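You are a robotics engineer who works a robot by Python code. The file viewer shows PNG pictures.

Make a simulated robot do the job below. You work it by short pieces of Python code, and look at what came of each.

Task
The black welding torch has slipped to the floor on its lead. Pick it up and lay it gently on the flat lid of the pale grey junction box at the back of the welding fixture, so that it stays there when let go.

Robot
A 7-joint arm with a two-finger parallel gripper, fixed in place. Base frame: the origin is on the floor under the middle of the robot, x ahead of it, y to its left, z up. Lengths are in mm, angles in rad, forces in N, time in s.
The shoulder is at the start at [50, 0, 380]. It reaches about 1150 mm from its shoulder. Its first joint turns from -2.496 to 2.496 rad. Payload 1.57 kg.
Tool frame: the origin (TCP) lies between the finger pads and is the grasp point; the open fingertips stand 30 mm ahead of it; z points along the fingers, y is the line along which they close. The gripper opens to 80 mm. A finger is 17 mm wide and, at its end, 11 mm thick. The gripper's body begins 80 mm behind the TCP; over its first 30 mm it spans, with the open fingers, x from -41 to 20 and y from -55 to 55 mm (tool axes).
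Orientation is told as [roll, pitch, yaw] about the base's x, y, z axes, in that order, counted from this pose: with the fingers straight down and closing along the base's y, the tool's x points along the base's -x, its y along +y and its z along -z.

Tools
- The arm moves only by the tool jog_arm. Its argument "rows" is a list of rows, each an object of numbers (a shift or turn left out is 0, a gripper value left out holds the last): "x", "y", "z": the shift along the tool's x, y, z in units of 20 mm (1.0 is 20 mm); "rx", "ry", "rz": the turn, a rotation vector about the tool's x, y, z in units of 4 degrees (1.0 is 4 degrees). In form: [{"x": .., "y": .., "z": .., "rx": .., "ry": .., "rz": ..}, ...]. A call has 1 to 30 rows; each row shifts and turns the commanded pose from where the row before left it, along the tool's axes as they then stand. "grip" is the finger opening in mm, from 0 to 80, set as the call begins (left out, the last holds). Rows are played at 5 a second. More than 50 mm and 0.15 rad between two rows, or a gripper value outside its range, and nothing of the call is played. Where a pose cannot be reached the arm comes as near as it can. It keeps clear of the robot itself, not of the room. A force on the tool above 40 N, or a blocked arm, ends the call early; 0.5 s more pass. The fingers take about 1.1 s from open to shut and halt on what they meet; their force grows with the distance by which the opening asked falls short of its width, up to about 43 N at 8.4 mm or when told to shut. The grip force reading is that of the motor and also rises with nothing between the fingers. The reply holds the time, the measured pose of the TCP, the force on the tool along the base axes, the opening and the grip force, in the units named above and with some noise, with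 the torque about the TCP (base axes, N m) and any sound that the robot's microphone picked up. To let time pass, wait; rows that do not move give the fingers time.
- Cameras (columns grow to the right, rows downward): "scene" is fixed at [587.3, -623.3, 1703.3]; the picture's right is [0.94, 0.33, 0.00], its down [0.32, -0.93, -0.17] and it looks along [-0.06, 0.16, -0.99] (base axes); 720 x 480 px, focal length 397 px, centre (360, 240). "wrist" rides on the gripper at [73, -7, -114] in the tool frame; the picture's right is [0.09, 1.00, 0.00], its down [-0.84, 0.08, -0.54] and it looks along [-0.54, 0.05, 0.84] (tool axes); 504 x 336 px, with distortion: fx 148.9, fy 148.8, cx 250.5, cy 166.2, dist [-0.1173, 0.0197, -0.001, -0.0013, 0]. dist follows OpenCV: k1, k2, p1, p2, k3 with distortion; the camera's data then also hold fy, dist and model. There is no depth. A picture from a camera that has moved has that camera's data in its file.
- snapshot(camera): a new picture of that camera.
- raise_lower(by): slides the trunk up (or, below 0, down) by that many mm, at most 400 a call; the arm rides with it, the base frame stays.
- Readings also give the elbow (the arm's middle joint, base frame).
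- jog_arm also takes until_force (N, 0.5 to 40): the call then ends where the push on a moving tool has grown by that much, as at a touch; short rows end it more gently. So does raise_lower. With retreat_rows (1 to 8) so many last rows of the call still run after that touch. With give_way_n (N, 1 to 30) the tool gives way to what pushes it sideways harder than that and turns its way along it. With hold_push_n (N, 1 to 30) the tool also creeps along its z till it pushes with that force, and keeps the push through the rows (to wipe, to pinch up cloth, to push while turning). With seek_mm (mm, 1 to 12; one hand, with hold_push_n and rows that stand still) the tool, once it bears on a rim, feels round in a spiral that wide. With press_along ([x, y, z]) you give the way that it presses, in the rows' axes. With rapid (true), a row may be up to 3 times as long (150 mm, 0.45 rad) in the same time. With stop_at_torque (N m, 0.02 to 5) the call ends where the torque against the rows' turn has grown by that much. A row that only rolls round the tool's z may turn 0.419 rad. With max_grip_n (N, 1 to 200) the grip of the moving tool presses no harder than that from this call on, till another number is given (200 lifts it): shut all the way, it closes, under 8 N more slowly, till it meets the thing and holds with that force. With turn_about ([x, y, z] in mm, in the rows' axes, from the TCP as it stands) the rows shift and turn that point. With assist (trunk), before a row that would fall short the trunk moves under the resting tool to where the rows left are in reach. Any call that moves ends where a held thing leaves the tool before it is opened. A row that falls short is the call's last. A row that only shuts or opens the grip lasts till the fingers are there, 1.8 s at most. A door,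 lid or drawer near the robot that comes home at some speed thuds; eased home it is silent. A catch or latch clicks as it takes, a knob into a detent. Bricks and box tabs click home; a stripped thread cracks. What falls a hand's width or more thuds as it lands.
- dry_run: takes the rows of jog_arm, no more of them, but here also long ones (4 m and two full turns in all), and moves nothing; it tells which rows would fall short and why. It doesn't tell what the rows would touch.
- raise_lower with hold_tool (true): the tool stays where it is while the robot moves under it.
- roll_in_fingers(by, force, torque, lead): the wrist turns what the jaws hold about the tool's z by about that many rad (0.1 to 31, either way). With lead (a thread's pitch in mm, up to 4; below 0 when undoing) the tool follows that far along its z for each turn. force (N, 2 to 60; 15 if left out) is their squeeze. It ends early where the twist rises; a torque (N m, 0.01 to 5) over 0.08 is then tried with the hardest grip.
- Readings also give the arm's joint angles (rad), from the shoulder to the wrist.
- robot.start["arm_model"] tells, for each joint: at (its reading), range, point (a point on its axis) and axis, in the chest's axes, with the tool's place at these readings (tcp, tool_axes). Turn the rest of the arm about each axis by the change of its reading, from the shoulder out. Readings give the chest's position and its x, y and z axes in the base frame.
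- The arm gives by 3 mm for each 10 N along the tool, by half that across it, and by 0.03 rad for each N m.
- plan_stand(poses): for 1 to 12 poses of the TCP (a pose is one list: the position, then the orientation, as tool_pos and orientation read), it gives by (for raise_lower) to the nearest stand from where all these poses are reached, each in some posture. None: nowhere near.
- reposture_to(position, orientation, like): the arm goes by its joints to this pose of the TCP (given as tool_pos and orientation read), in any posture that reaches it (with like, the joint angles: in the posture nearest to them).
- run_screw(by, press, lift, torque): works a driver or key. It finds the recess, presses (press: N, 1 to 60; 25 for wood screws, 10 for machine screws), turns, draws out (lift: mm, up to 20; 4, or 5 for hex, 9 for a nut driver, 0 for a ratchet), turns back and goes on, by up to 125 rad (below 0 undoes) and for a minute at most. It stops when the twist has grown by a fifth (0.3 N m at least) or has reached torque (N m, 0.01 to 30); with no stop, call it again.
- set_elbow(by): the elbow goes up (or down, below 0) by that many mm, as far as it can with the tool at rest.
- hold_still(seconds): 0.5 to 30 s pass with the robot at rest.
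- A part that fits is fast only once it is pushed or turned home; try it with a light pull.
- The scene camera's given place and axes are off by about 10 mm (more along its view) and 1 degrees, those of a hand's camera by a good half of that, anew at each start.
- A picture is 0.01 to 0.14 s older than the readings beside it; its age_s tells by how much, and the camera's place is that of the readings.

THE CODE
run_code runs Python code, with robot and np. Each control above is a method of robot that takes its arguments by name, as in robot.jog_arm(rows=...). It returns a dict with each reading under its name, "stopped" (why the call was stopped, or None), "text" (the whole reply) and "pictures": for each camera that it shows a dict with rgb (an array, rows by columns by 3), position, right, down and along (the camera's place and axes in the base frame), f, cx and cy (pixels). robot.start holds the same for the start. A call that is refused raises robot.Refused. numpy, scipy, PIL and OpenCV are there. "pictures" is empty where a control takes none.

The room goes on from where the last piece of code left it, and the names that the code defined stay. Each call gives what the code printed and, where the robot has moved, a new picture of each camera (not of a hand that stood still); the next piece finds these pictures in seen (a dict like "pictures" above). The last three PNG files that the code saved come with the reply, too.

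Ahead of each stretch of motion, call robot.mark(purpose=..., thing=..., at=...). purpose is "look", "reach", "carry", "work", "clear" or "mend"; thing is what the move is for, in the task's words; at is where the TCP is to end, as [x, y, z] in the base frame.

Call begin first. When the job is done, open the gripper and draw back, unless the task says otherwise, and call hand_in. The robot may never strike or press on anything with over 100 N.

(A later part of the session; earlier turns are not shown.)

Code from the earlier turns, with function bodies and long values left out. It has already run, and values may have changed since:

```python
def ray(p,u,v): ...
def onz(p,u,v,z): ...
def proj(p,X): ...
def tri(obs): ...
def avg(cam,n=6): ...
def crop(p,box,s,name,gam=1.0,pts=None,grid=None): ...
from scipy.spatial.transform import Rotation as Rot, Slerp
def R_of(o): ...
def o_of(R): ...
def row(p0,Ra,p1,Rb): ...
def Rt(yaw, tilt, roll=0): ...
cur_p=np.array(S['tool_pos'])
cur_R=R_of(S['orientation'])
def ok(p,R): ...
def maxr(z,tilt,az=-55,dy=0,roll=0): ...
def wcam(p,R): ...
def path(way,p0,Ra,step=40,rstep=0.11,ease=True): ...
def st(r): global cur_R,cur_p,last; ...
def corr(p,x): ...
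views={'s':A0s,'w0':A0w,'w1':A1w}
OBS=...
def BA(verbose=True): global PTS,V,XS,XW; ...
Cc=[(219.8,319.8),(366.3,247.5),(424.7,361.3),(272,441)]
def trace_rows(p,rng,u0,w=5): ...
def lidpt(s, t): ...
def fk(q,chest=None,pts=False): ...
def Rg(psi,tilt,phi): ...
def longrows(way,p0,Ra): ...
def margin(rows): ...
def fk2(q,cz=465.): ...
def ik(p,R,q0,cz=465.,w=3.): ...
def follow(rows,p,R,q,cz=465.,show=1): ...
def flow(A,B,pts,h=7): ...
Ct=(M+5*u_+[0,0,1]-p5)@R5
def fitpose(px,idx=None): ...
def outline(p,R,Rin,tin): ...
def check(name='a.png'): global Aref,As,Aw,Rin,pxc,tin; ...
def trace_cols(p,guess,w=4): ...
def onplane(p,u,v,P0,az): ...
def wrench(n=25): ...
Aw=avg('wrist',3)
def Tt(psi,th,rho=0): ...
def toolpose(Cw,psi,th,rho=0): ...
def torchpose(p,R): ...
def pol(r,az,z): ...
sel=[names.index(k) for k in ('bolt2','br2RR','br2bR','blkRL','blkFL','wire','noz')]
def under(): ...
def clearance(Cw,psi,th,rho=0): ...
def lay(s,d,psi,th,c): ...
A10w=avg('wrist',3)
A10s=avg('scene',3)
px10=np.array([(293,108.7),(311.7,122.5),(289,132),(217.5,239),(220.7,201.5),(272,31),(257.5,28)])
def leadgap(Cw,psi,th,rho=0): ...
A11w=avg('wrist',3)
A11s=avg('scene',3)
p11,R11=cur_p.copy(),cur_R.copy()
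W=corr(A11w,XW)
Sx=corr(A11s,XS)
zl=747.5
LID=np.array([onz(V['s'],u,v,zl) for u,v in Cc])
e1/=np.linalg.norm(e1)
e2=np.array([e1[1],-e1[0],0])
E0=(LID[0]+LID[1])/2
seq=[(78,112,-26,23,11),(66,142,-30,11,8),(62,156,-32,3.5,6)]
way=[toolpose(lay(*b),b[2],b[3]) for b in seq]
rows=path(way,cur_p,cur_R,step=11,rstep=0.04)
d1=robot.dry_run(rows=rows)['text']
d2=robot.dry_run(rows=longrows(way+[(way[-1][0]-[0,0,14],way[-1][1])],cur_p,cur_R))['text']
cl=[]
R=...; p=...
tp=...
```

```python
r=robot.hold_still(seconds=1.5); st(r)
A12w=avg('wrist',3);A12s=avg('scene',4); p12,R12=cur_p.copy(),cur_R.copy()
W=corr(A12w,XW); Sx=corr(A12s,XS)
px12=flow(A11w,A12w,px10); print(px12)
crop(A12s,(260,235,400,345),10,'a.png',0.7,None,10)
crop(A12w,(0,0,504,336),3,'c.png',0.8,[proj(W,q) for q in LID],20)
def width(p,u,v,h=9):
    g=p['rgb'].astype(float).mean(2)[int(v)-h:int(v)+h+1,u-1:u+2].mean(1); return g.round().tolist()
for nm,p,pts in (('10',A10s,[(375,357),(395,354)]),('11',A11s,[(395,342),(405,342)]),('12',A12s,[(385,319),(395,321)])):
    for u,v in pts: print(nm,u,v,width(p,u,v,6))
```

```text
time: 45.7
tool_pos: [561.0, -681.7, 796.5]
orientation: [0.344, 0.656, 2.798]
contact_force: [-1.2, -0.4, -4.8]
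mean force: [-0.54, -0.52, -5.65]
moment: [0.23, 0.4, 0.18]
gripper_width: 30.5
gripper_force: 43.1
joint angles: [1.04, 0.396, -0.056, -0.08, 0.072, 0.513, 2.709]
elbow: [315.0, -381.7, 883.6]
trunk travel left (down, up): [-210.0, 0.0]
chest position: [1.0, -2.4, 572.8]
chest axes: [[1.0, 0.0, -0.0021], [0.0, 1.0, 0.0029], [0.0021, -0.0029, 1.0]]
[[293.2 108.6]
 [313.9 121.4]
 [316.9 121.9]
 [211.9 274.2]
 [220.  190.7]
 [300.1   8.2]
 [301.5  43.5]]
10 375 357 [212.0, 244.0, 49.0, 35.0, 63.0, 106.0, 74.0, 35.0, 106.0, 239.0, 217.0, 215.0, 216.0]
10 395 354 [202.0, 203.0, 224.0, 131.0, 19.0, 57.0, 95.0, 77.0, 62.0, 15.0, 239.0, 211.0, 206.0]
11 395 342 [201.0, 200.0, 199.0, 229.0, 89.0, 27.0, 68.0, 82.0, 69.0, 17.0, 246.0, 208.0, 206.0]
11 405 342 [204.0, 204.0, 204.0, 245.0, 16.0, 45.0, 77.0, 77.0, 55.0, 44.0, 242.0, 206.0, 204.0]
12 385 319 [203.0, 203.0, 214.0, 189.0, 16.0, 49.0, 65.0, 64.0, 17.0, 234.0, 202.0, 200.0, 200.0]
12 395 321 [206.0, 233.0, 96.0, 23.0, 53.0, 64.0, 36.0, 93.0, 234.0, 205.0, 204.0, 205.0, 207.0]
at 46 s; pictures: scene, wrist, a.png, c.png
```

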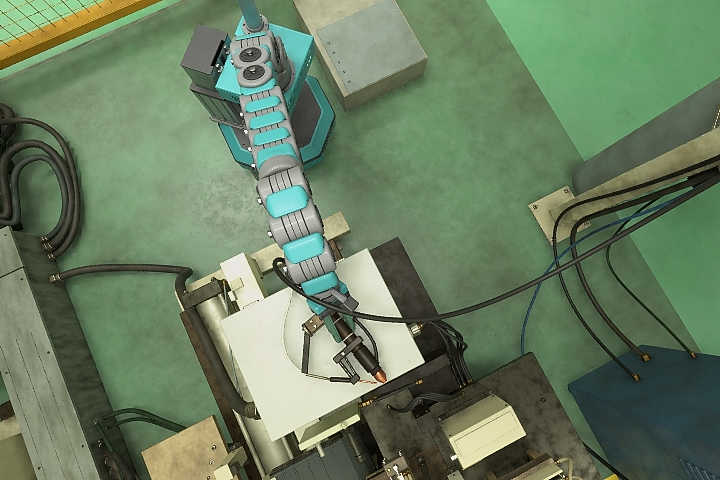

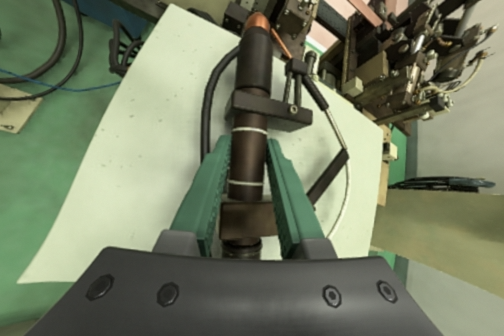

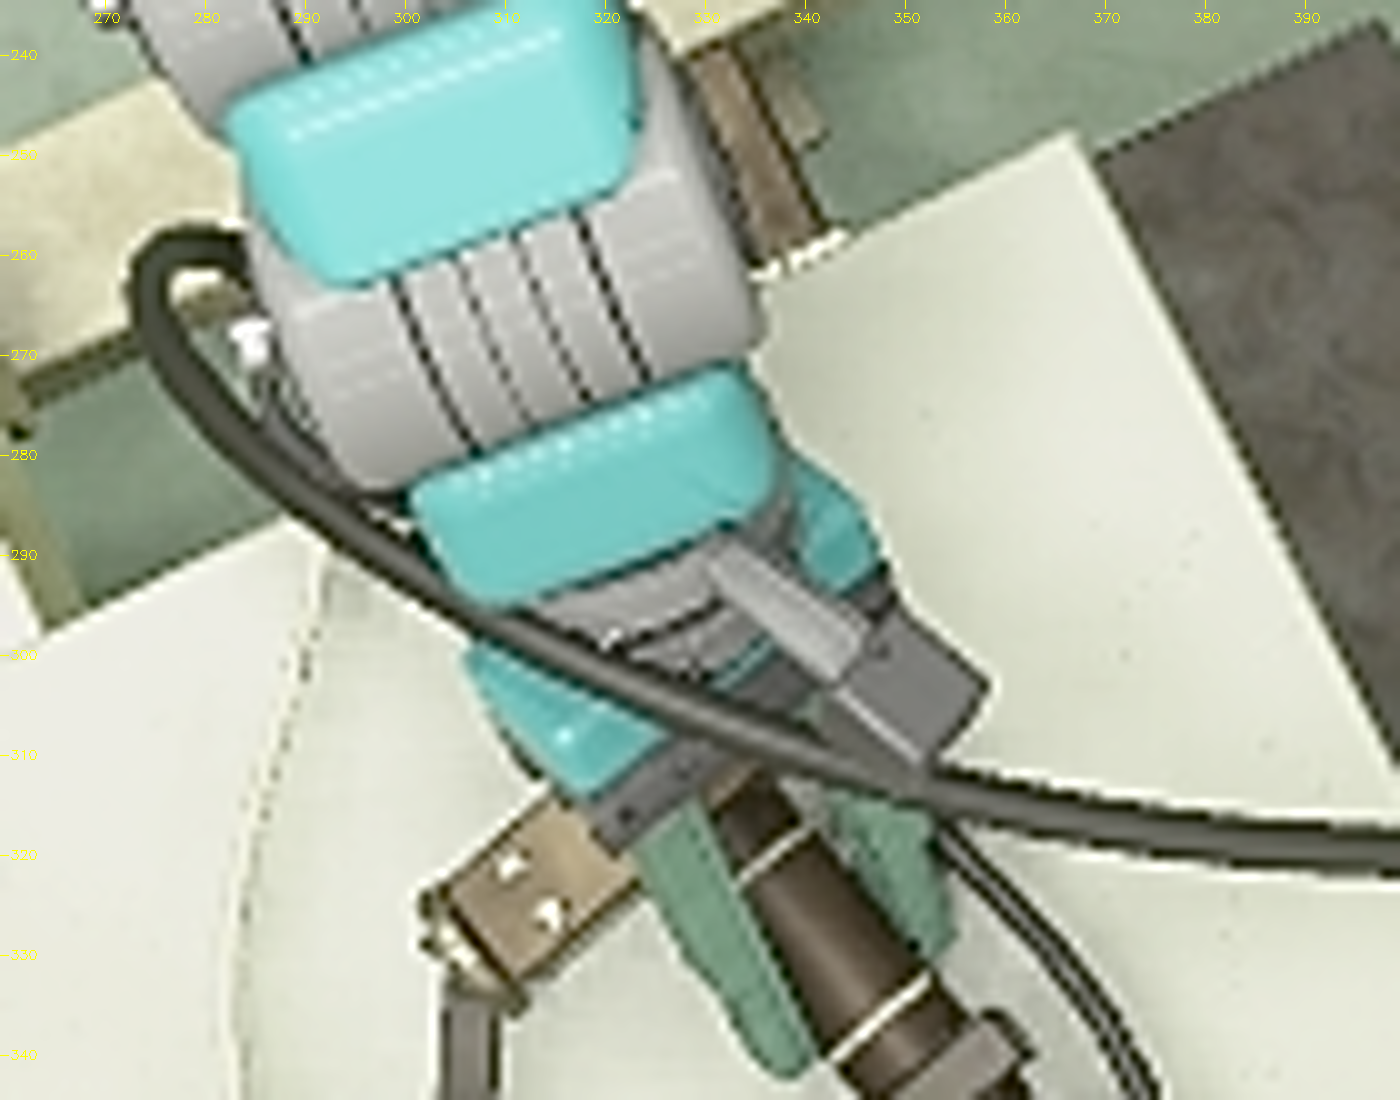

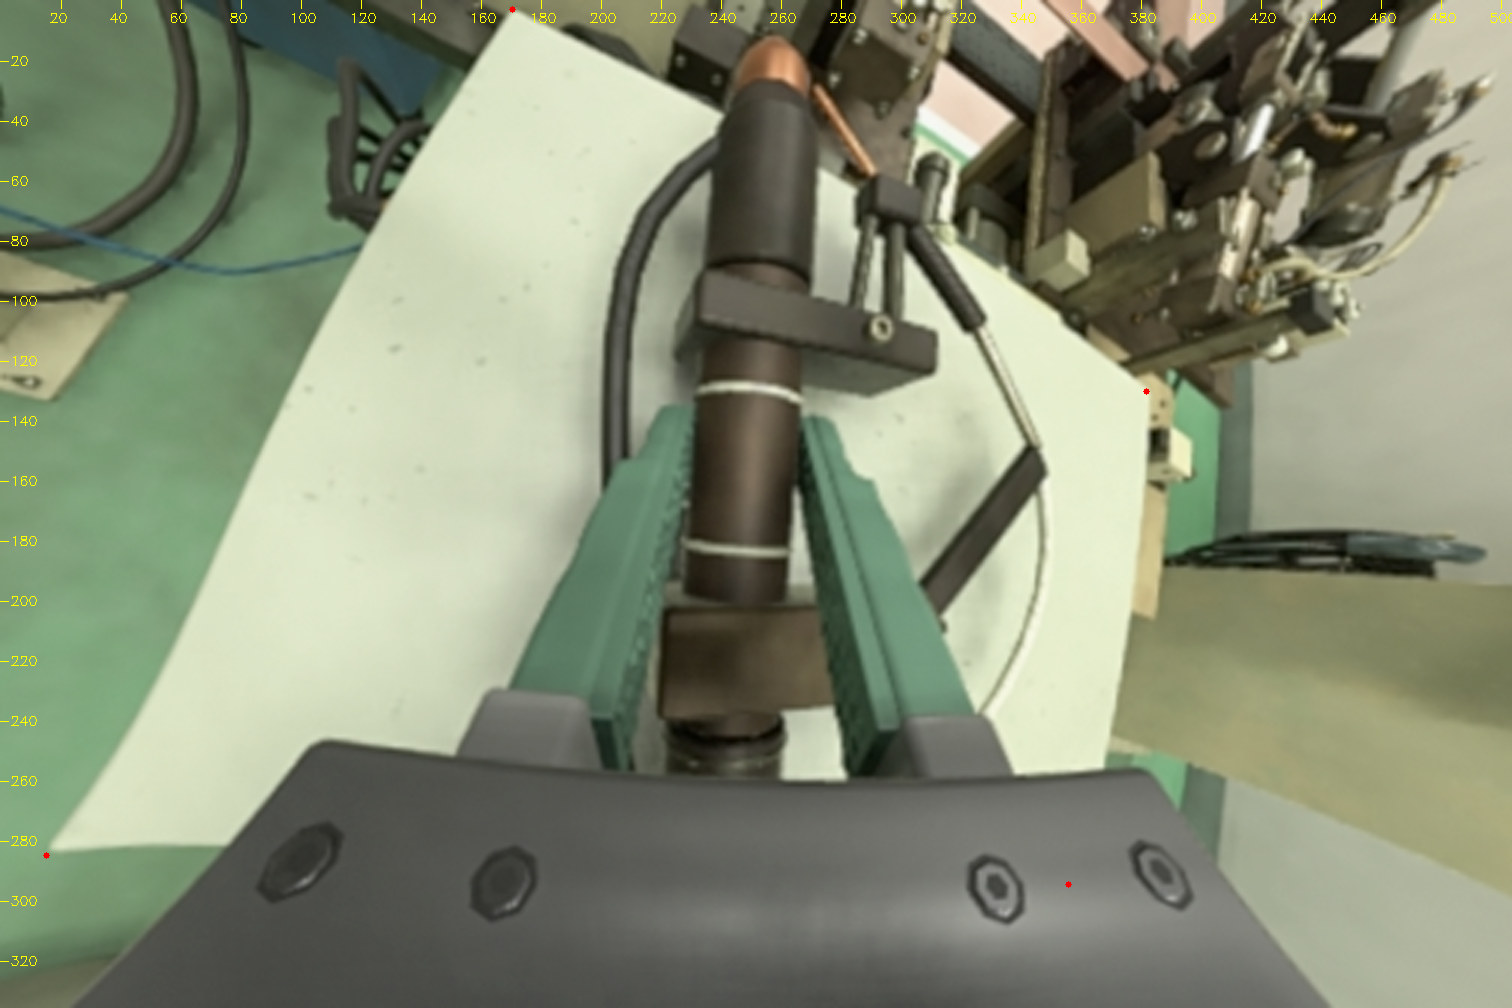

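```python
px12=np.array([(293.2,108.6),(311.7,122),(289,131),(219.5,239),(221,201.5),(271.3,28.3),(256.7,26.3)])
Rin,tin=fitpose(px12,sel); tp=torchpose(cur_p,cur_R);print(tp,clearance(*tp))
def down(n,mm):
    d=cur_R.T@np.array([0,0,-mm])/20
    return [dict(x=float(d[0]),y=float(d[1]),z=float(d[2])) for i in range(n)]
rows=down(14,1.0); print(robot.dry_run(rows=rows)['text'])
robot.mark(purpose='carry',thing='black welding torch',at=(cur_p-[0,0,14]).tolist())
r=robot.jog_arm(rows=rows,until_force=4.5); st(r); print(r['stopped'])
pxc=px12; check(); crop(As,(260,235,420,395),8,'b.png',0.8,None,20)
Mc=np.array(r['moment'])-np.cross(cur_R@Ct/1000,r['contact_force']); print('pitch torque',Mc@cur_R[:,1])
tp=torchpose(cur_p,cur_R);print(tp,clearance(*tp))
```

```text
shift along/side/up [ 2.6 -0.3 -0.6] roll(bracket down), pitch(tip up), yaw [8.3 9.  1.5] rms 1.28
(array([ 570.5, -689. ,  783.3]), np.float64(-31.126765578969955), np.float64(4.085960443972119), np.float64(-0.2968821153368803)) 7.682999942528795
every row is in reach
time: 47.3
tool_pos: [561.8, -682.2, 792.6]
orientation: [0.347, 0.657, 2.801]
contact_force: [-0.6, 0.6, -10.9]
moment: [-0.02, -0.14, 0.09]
gripper_width: 30.5
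gripper_force: 43.4
joint angles: [0.991, 0.363, -0.03, -0.021, 0.065, 0.468, 2.684]
elbow: [313.6, -370.6, 900.0]
joints allow a turn about the tool's z of: [0.349, -5.585]
trunk travel left (down, up): [-209.0, 1.0]
chest position: [1.1, -2.5, 574.1]
chest axes: [[1.0, 0.0001, -0.0023], [-0.0001, 1.0, 0.0031], [0.0023, -0.0031, 1.0]]
stopped in row 4: the force on the tool changed by as much as was asked; the commanded pose now lies on the row's line, as far along as the tool got
stopped in row 4: the force on the tool changed by as much as was asked; the commanded pose now lies on the row's line, as far along as the tool got
pitch torque 0.25718228222824857
(array([ 571.3, -689.5,  779.4]), np.float64(-31.050983973770805), np.float64(4.169226767559318), np.float64(-0.41921759530996144)) 3.5993947411215004
at 48 s; pictures: scene, wrist, a.png, b.png
```

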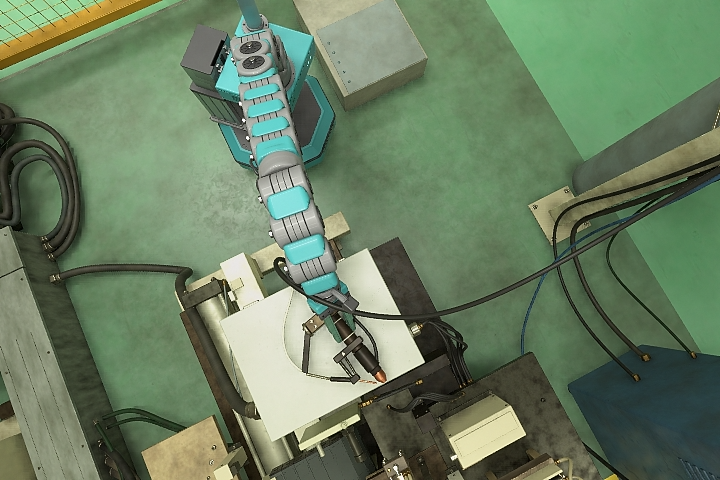

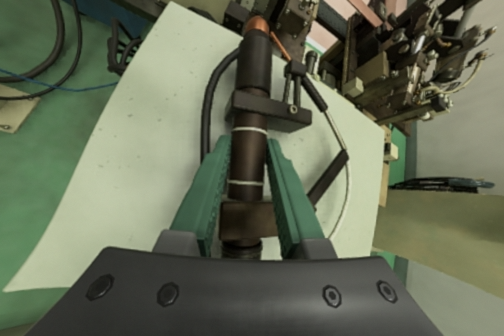

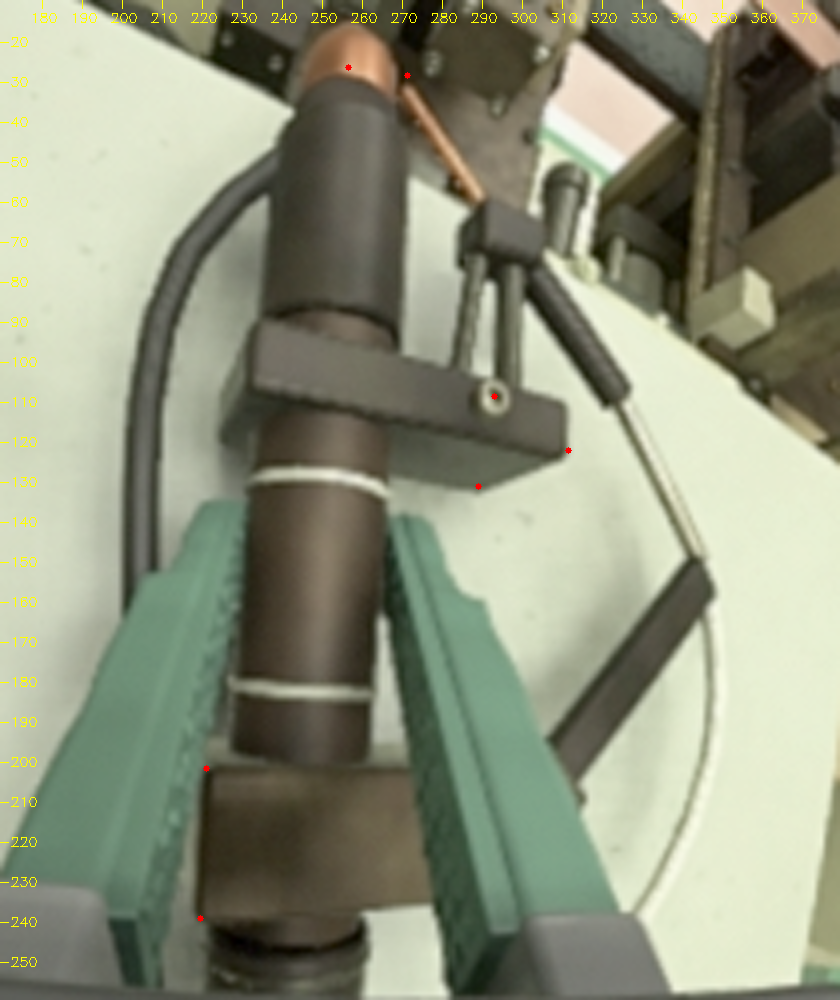

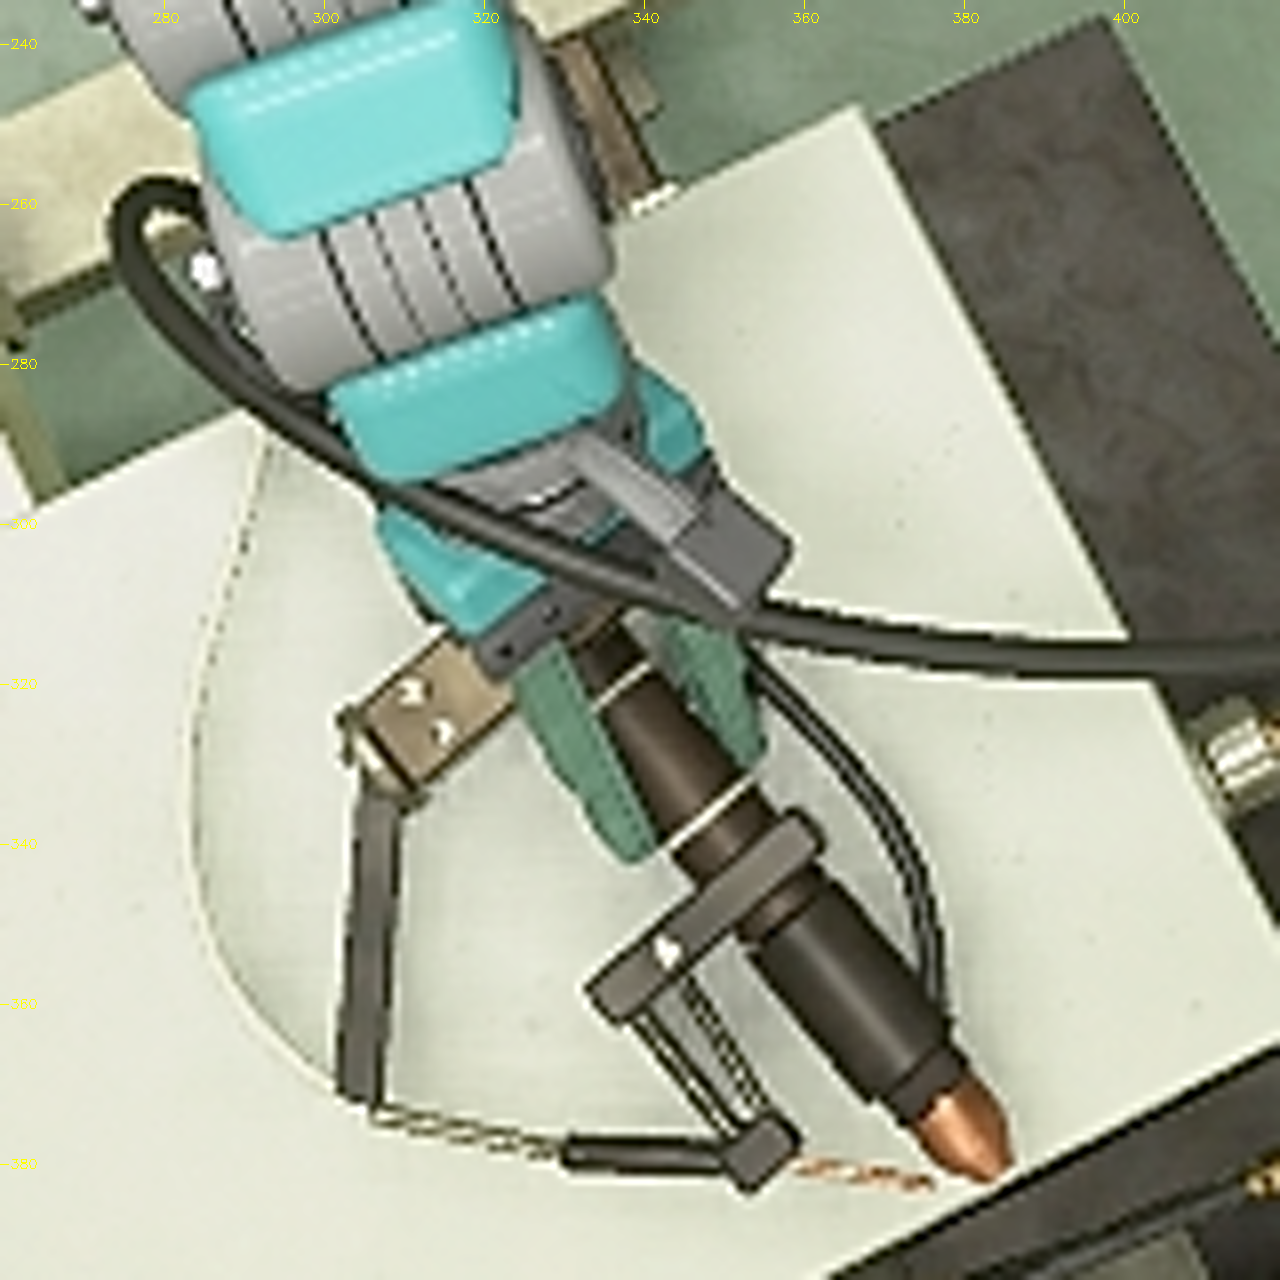

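```python
r=robot.hold_still(seconds=1.5); st(r)
A13w=avg('wrist',3);A13s=avg('scene',3)
crop(A13w,(200,10,380,260),5,'a.png',0.7,None,5)
crop(A13s,(240,150,720,400),3,'b.png',0.8,None,20)
W=corr(A13w,XW); crop(A13w,(0,0,504,336),3,'c.png',0.8,[proj(W,q) for q in LID],20)
```

```text
time: 49.1
tool_pos: [561.8, -680.8, 791.1]
orientation: [0.346, 0.668, 2.803]
contact_force: [-0.1, -0.3, -8.9]
mean force: [0.01, 0.15, -8.52]
moment: [-0.01, -0.08, 0.15]
gripper_width: 30.5
gripper_force: 43.2
joint angles: [0.993, 0.356, -0.028, -0.007, 0.075, 0.452, 2.679]
elbow: [312.3, -364.1, 905.0]
trunk travel left (down, up): [-209.0, 1.0]
chest position: [1.1, -2.4, 574.2]
chest axes: [[1.0, 0.0, -0.0023], [0.0, 1.0, 0.003], [0.0023, -0.003, 1.0]]
at 49 s; pictures: scene, wrist, a.png, b.png, c.png
```

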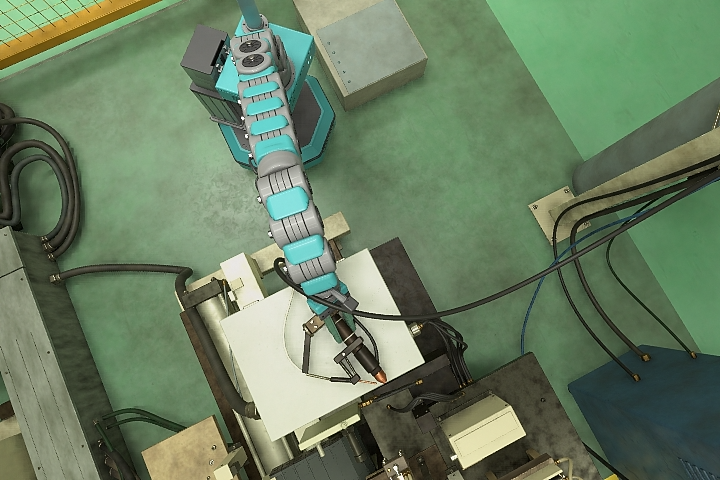

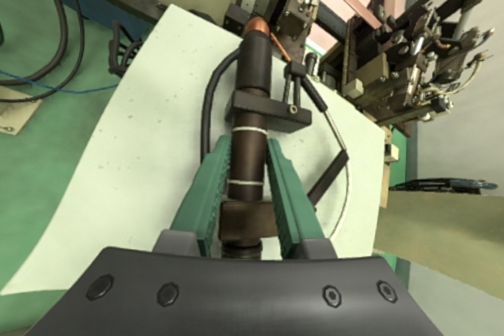

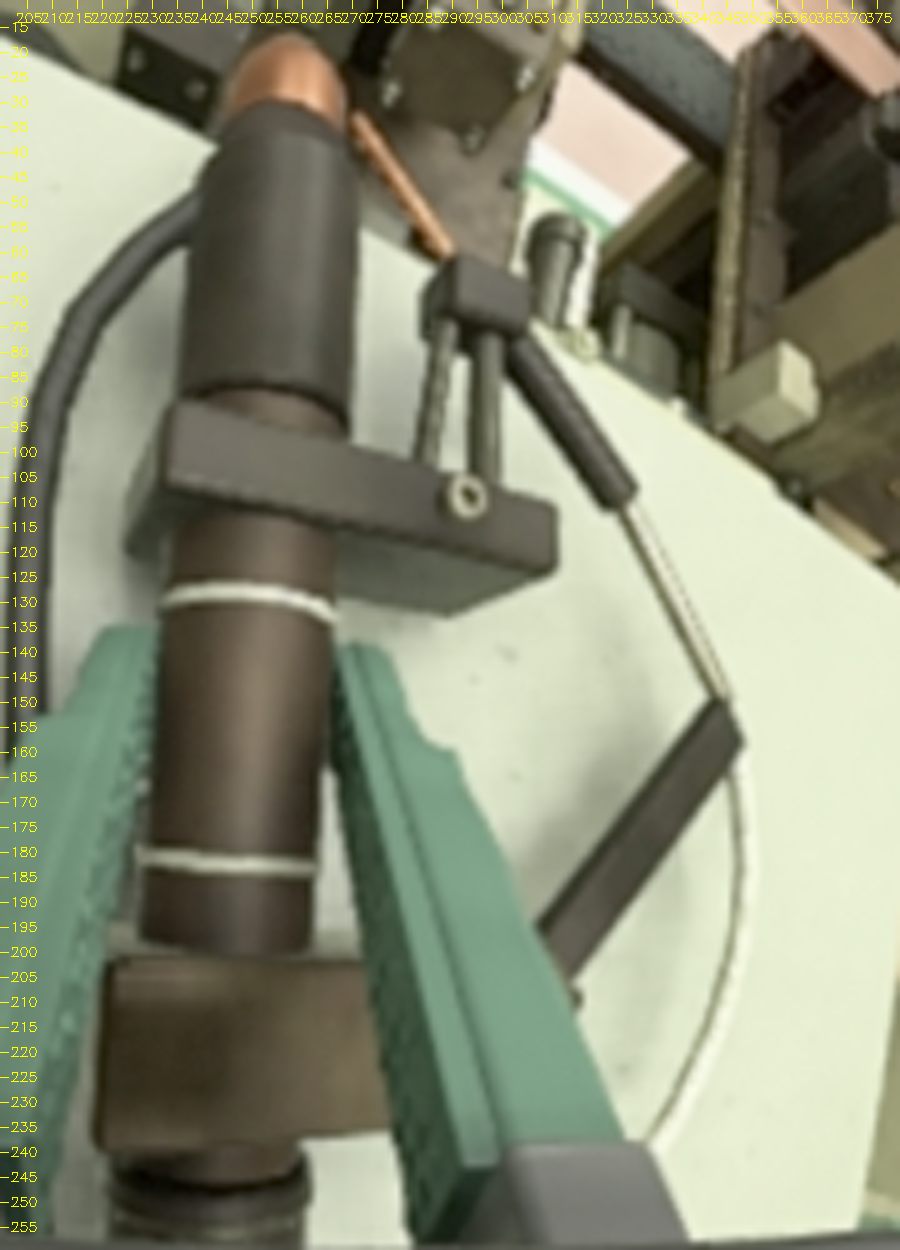

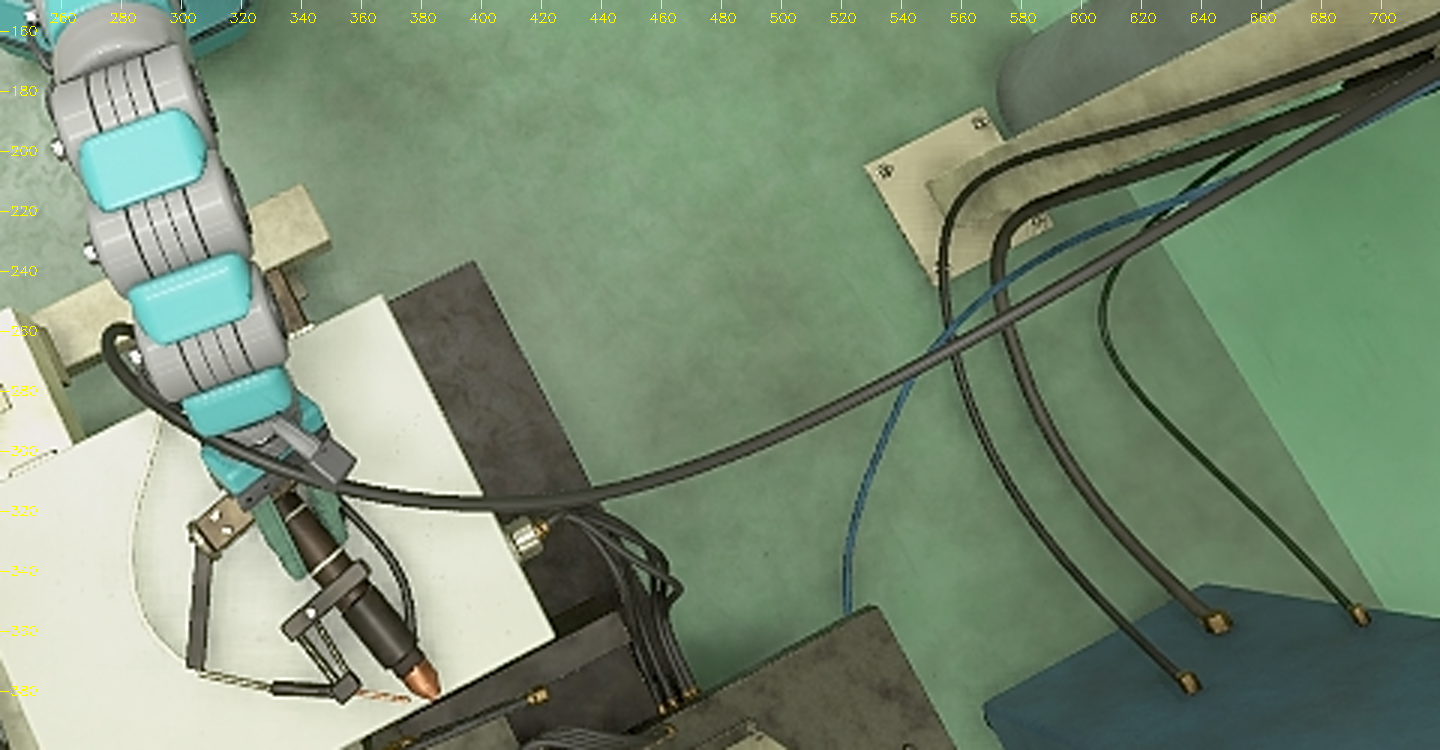

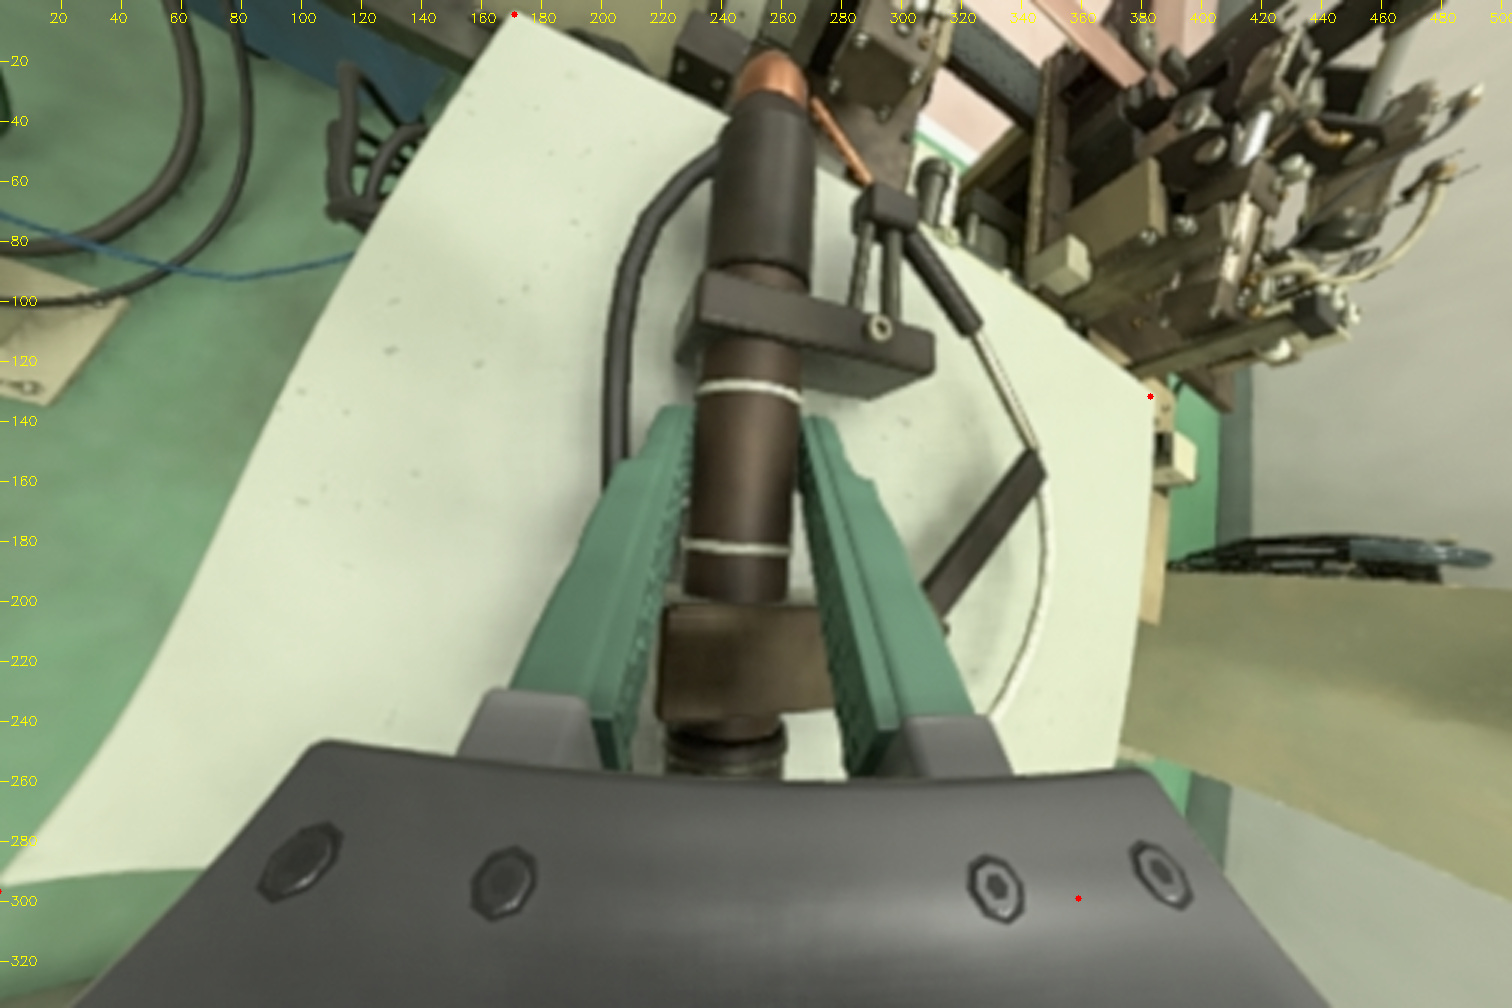

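```python
px13=np.array([(292.8,108.8),(311,123.3),(288.7,132.7),(218.7,238.7),(220.7,201),(271,32.7),(256,30)])
Rin,tin=fitpose(px13,sel); tp=torchpose(cur_p,cur_R);print(tp,clearance(*tp)); s0=(tp[0]-E0)@e1; d0=(tp[0]-E0)@e2; print(s0,d0)
pick=None
for dd,th in [(0,0.5),(2,0.5),(4,0.5),(6,0.5),(8,0.5),(10,0.5)]:
    Cw=lay(s0,d0-dd,tp[1],th,0.5); Wf=toolpose(Cw,tp[1],th,0)
    t=robot.dry_run(rows=longrows([Wf,(Wf[0]-[0,0,5],Wf[1])],cur_p,cur_R))['text']; print(dd,th,Cw,t[:120])
    if 'every' in t: pick=Wf;break
if pick is not None:
    n=8; sl=Slerp([0,1],Rot.from_matrix([cur_R,pick[1]]))
    rows=longrows([(cur_p+(pick[0]-cur_p)*f,sl(f).as_matrix()) for f in np.arange(1,n+1)/n]+[(pick[0]-[0,0,0.8*k],pick[1]) for k in range(1,7)],cur_p,cur_R)
    robot.mark(purpose='carry',thing='black welding torch',at=pick[0].tolist())
    r=robot.jog_arm(rows=rows,until_force=7); st(r); print(r['stopped'],'aim',pick[0])
    pxc=px13; check(); crop(As,(260,235,420,395),8,'b.png',0.8,None,20)
    Mc=np.array(r['moment'])-np.cross(cur_R@Ct/1000,r['contact_force']); print('pitch torque',Mc@cur_R[:,1])
    tp=torchpose(cur_p,cur_R);print(tp,clearance(*tp))
```

```text
shift along/side/up [ 2.5 -0.2 -1.3] roll(bracket down), pitch(tip up), yaw [8.3 7.4 0.9] rms 1.27
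(array([ 571.3, -688.1,  777.3]), np.float64(-31.679812488039502), np.float64(3.1550535561898445), np.float64(-0.15290644781328186)) 4.029667848386566
62.3581312983099 154.54311559671427
0 0.5 [ 571.3 -688.1  769.6] would fall short: row 1 (row 1: the arm can't take that pose from this posture; short by 4.0 mm and 0.035 rad; no clear 
2 0.5 [ 569.9 -686.7  769.6] would fall short: row 1 (row 1: the arm can't take that pose from this posture; short by 3.0 mm and 0.017 rad; another p
4 0.5 [ 568.5 -685.3  769.6] every row is in reach
time: 51.6
tool_pos: [559.2, -678.8, 784.9]
orientation: [0.345, 0.625, 2.806]
contact_force: [0.5, -0.6, -8.1]
moment: [0.01, -0.07, 0.14]
gripper_width: 30.5
gripper_force: 42.8
joint angles: [1.007, 0.367, -0.04, -0.024, 0.061, 0.476, 2.679]
elbow: [312.8, -368.0, 901.0]
joints allow a turn about the tool's z of: [0.349, -5.585]
trunk travel left (down, up): [-209.0, 1.0]
chest position: [1.7, -0.3, 576.2]
chest axes: [[1.0, 0.0, -0.002], [0.0, 1.0, 0.0027], [0.002, -0.0027, 1.0]]
stopped in row 10: the force on the tool changed by as much as was asked; the commanded pose now lies on the row's line, as far along as the tool got
stopped in row 10: the force on the tool changed by as much as was asked; the commanded pose now lies on the row's line, as far along as the tool got aim [ 559.5 -678.4  784. ]
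pitch torque 0.15248750879792358
(array([ 568.2, -685.9,  770.6]), np.float64(-31.45714728422575), np.float64(0.7377505231789951), np.float64(-0.6313871687473945)) 0.9570372561767044
at 52 s; pictures: scene, wrist, a.png, b.png
```

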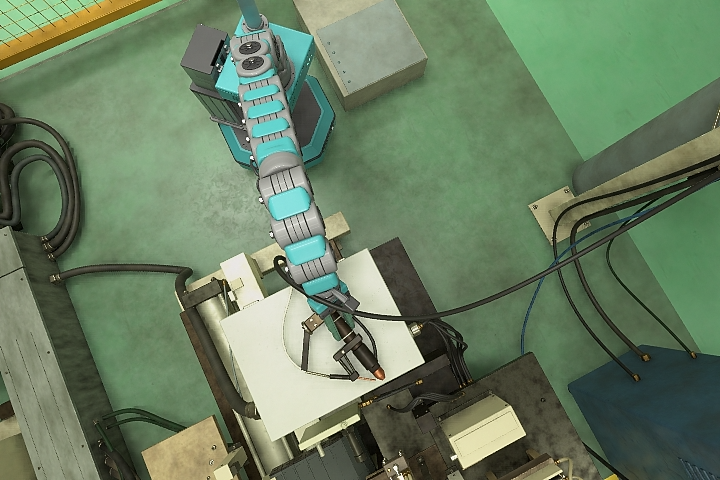

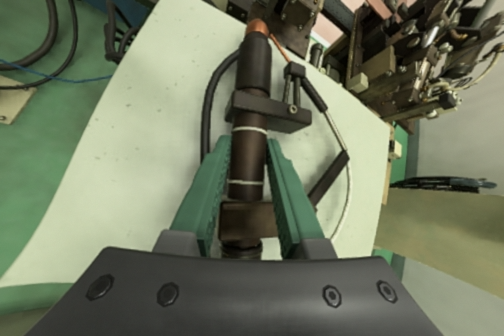

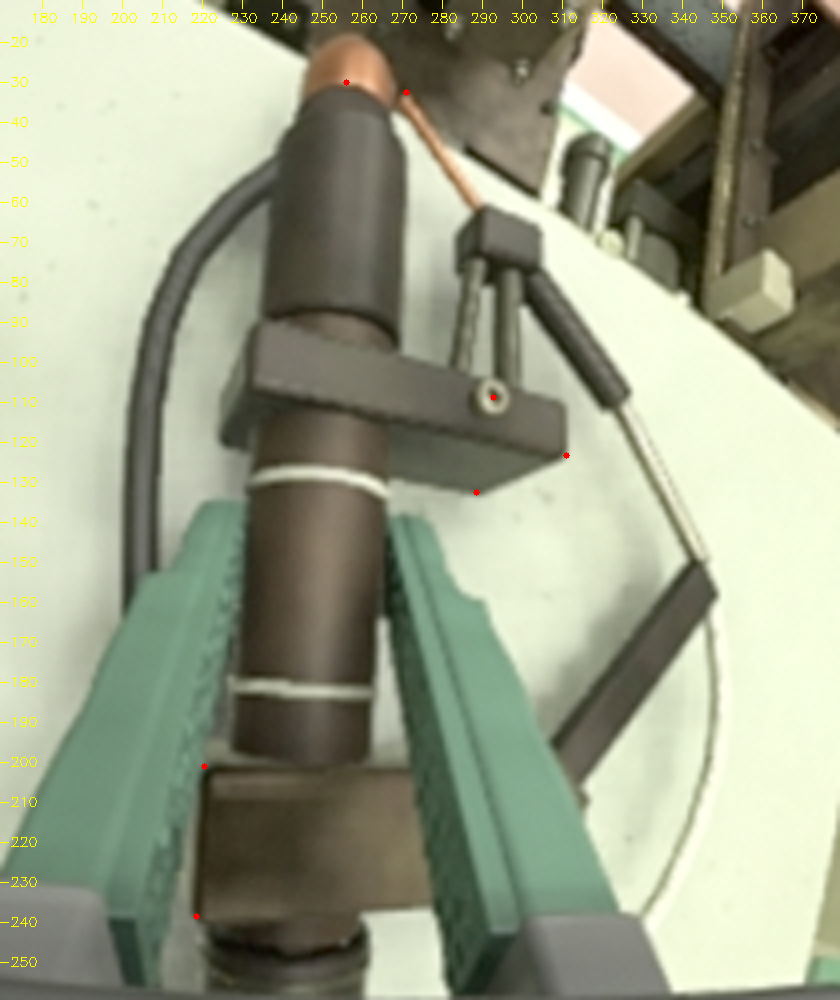

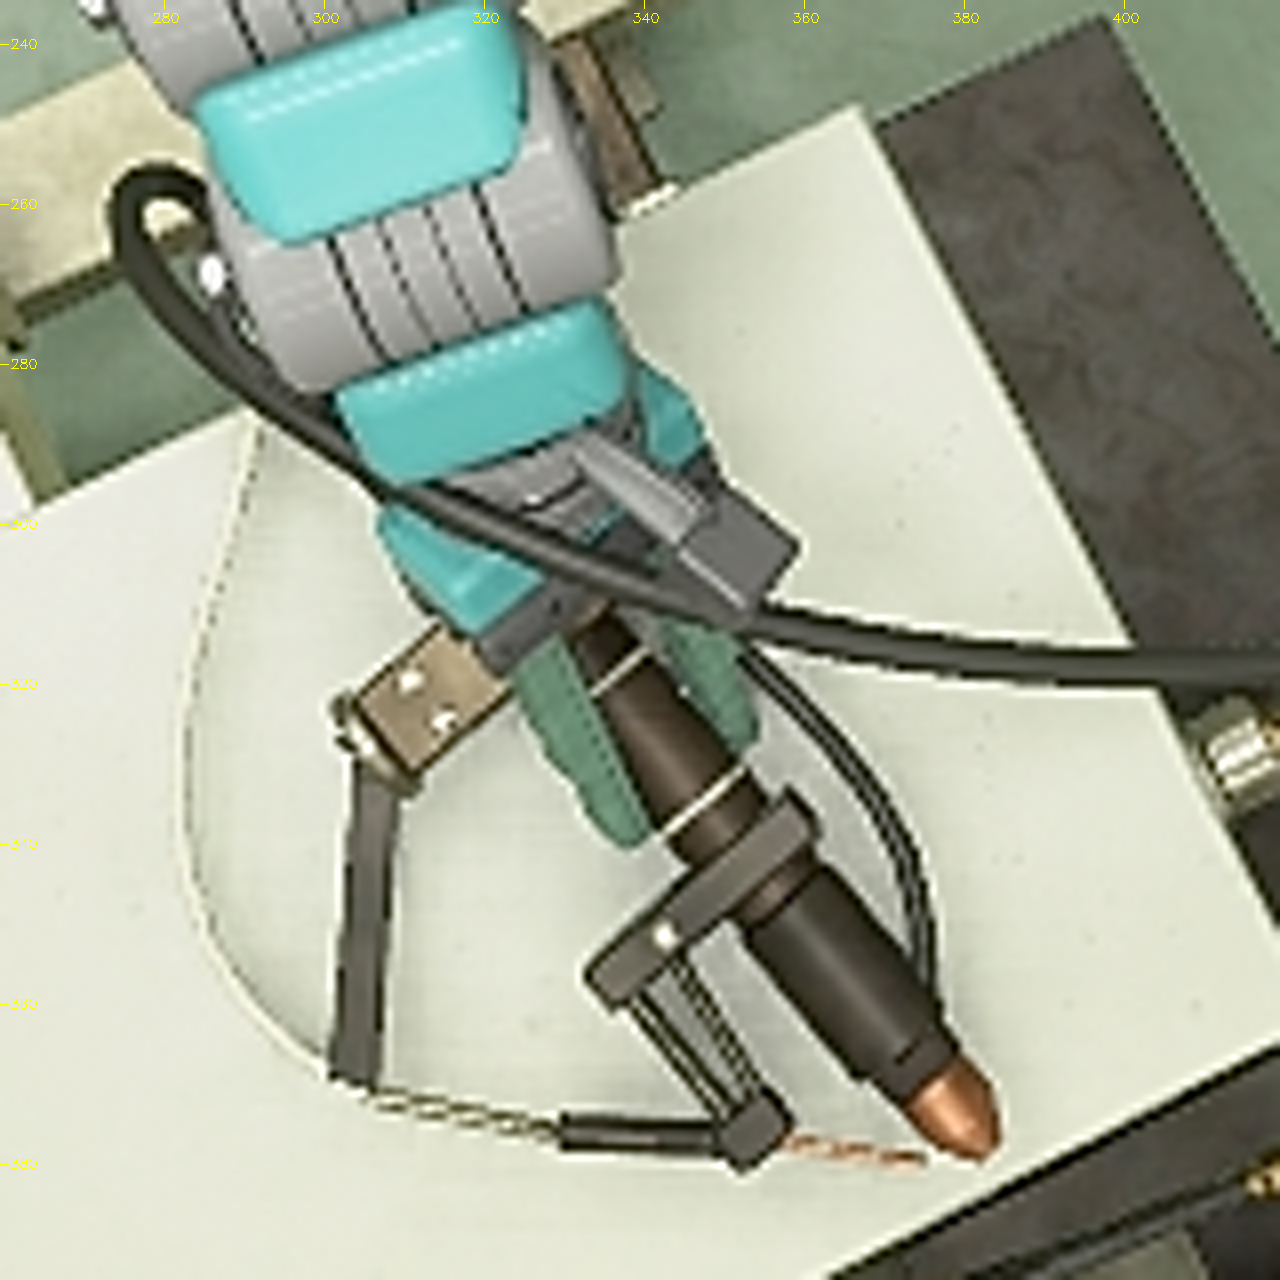

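```python
robot.mark(purpose='carry',thing='black welding torch',at=(cur_p-[0,0,1.5]).tolist())
r=robot.jog_arm(rows=down(3,0.5)+[{},{},{}]); st(r); print(r['stopped'])
Mc=np.array(r['moment'])-np.cross(cur_R@Ct/1000,r['contact_force']); print('pitch torque',Mc@cur_R[:,1])
tp=torchpose(cur_p,cur_R);print(tp,clearance(*tp))
check()
```

```text
time: 53.0
tool_pos: [559.0, -678.6, 784.8]
orientation: [0.343, 0.625, 2.803]
contact_force: [0.1, 0.3, -4.4]
mean force: [-0.41, 0.61, -6.31]
moment: [0.23, 0.26, 0.06]
gripper_width: 30.5
gripper_force: 43.1
joint angles: [1.007, 0.368, -0.038, -0.026, 0.061, 0.48, 2.681]
elbow: [317.4, -371.0, 900.1]
joints allow a turn about the tool's z of: [0.349, -5.585]
trunk travel left (down, up): [-209.0, 1.0]
chest position: [1.7, -0.3, 576.1]
chest axes: [[1.0, 0.0, -0.0021], [0.0, 1.0, 0.0027], [0.0021, -0.0027, 1.0]]
None
pitch torque -0.27404753272688454
(array([ 568. , -685.7,  770.5]), np.float64(-31.563141470250535), np.float64(0.7181182972786545), np.float64(-0.5405477285910516)) 0.9104601059443667
at 53 s; pictures: scene, wrist, a.png
```

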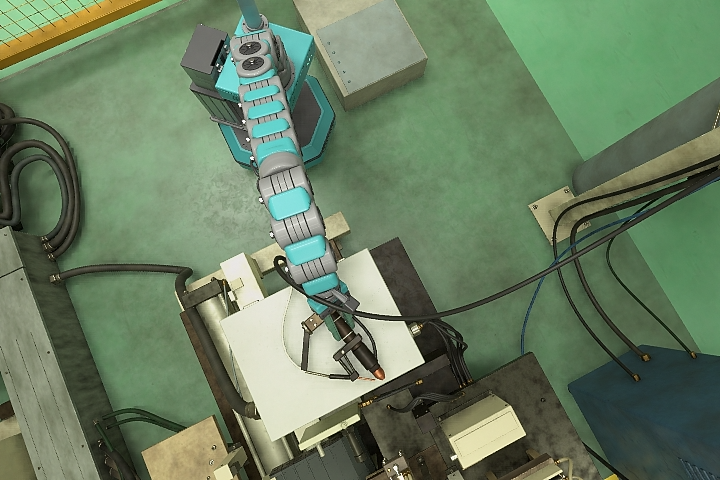

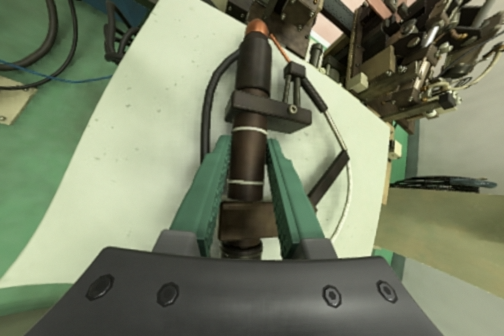

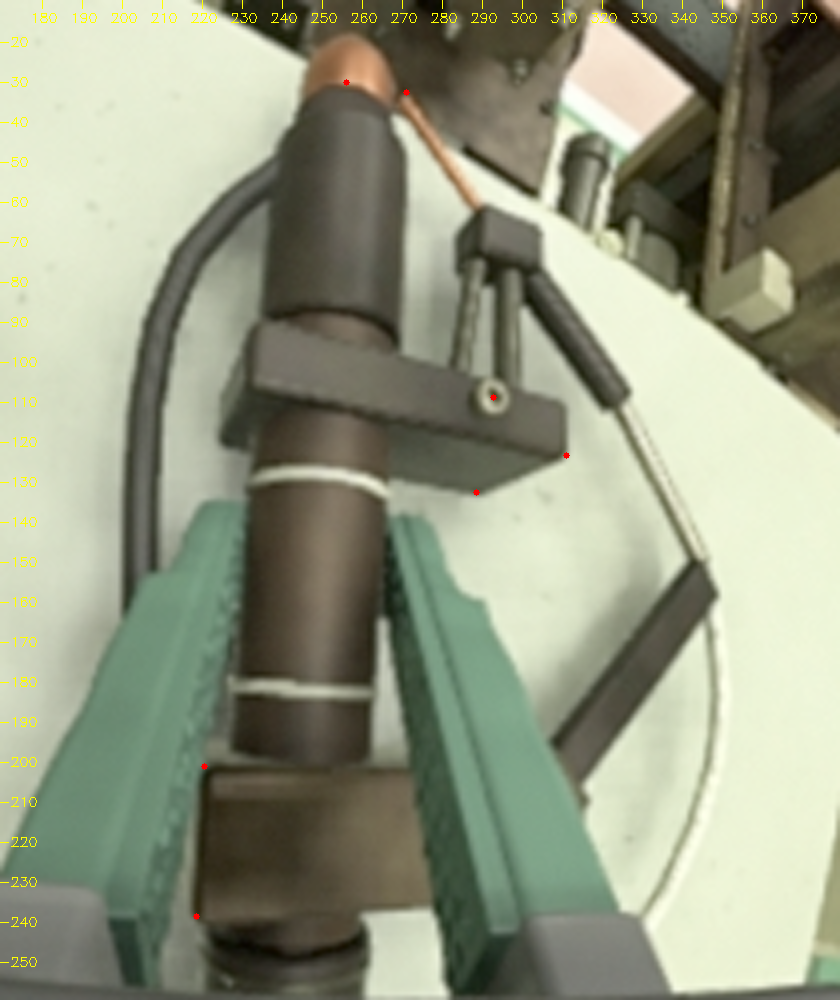

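```python
robot.mark(purpose='carry',thing='black welding torch',at=(cur_p-[0,0,2]).tolist())
r=robot.jog_arm(rows=down(4,0.5)+[{},{},{},{}]); st(r); print(r['stopped'])
Mc=np.array(r['moment'])-np.cross(cur_R@Ct/1000,r['contact_force']); print('pitch torque',Mc@cur_R[:,1])
tp=torchpose(cur_p,cur_R);print(tp,clearance(*tp))
check(); A14w=Aw
```

```text
time: 54.8
tool_pos: [556.0, -677.2, 784.8]
orientation: [0.344, 0.626, 2.803]
contact_force: [-0.8, 0.6, 3.8]
mean force: [0.17, 0.83, 2.76]
moment: [0.3, 0.17, 0.08]
gripper_width: 30.5
gripper_force: 43.2
joint angles: [1.007, 0.363, -0.038, -0.017, 0.061, 0.471, 2.679]
elbow: [312.5, -369.4, 901.9]
joints allow a turn about the tool's z of: [0.349, -5.585]
trunk travel left (down, up): [-209.0, 1.0]
chest position: [0.0, -0.4, 574.6]
chest axes: [[1.0, 0.0, -0.0013], [0.0, 1.0, 0.0017], [0.0013, -0.0017, 1.0]]
None
pitch torque -0.28831224238654657
(array([ 565. , -684.3,  770.5]), np.float64(-31.596251607712265), np.float64(0.7839239523916096), np.float64(-0.5738648231394293)) 0.8281126490180668
at 55 s; pictures: scene, wrist, a.png
```

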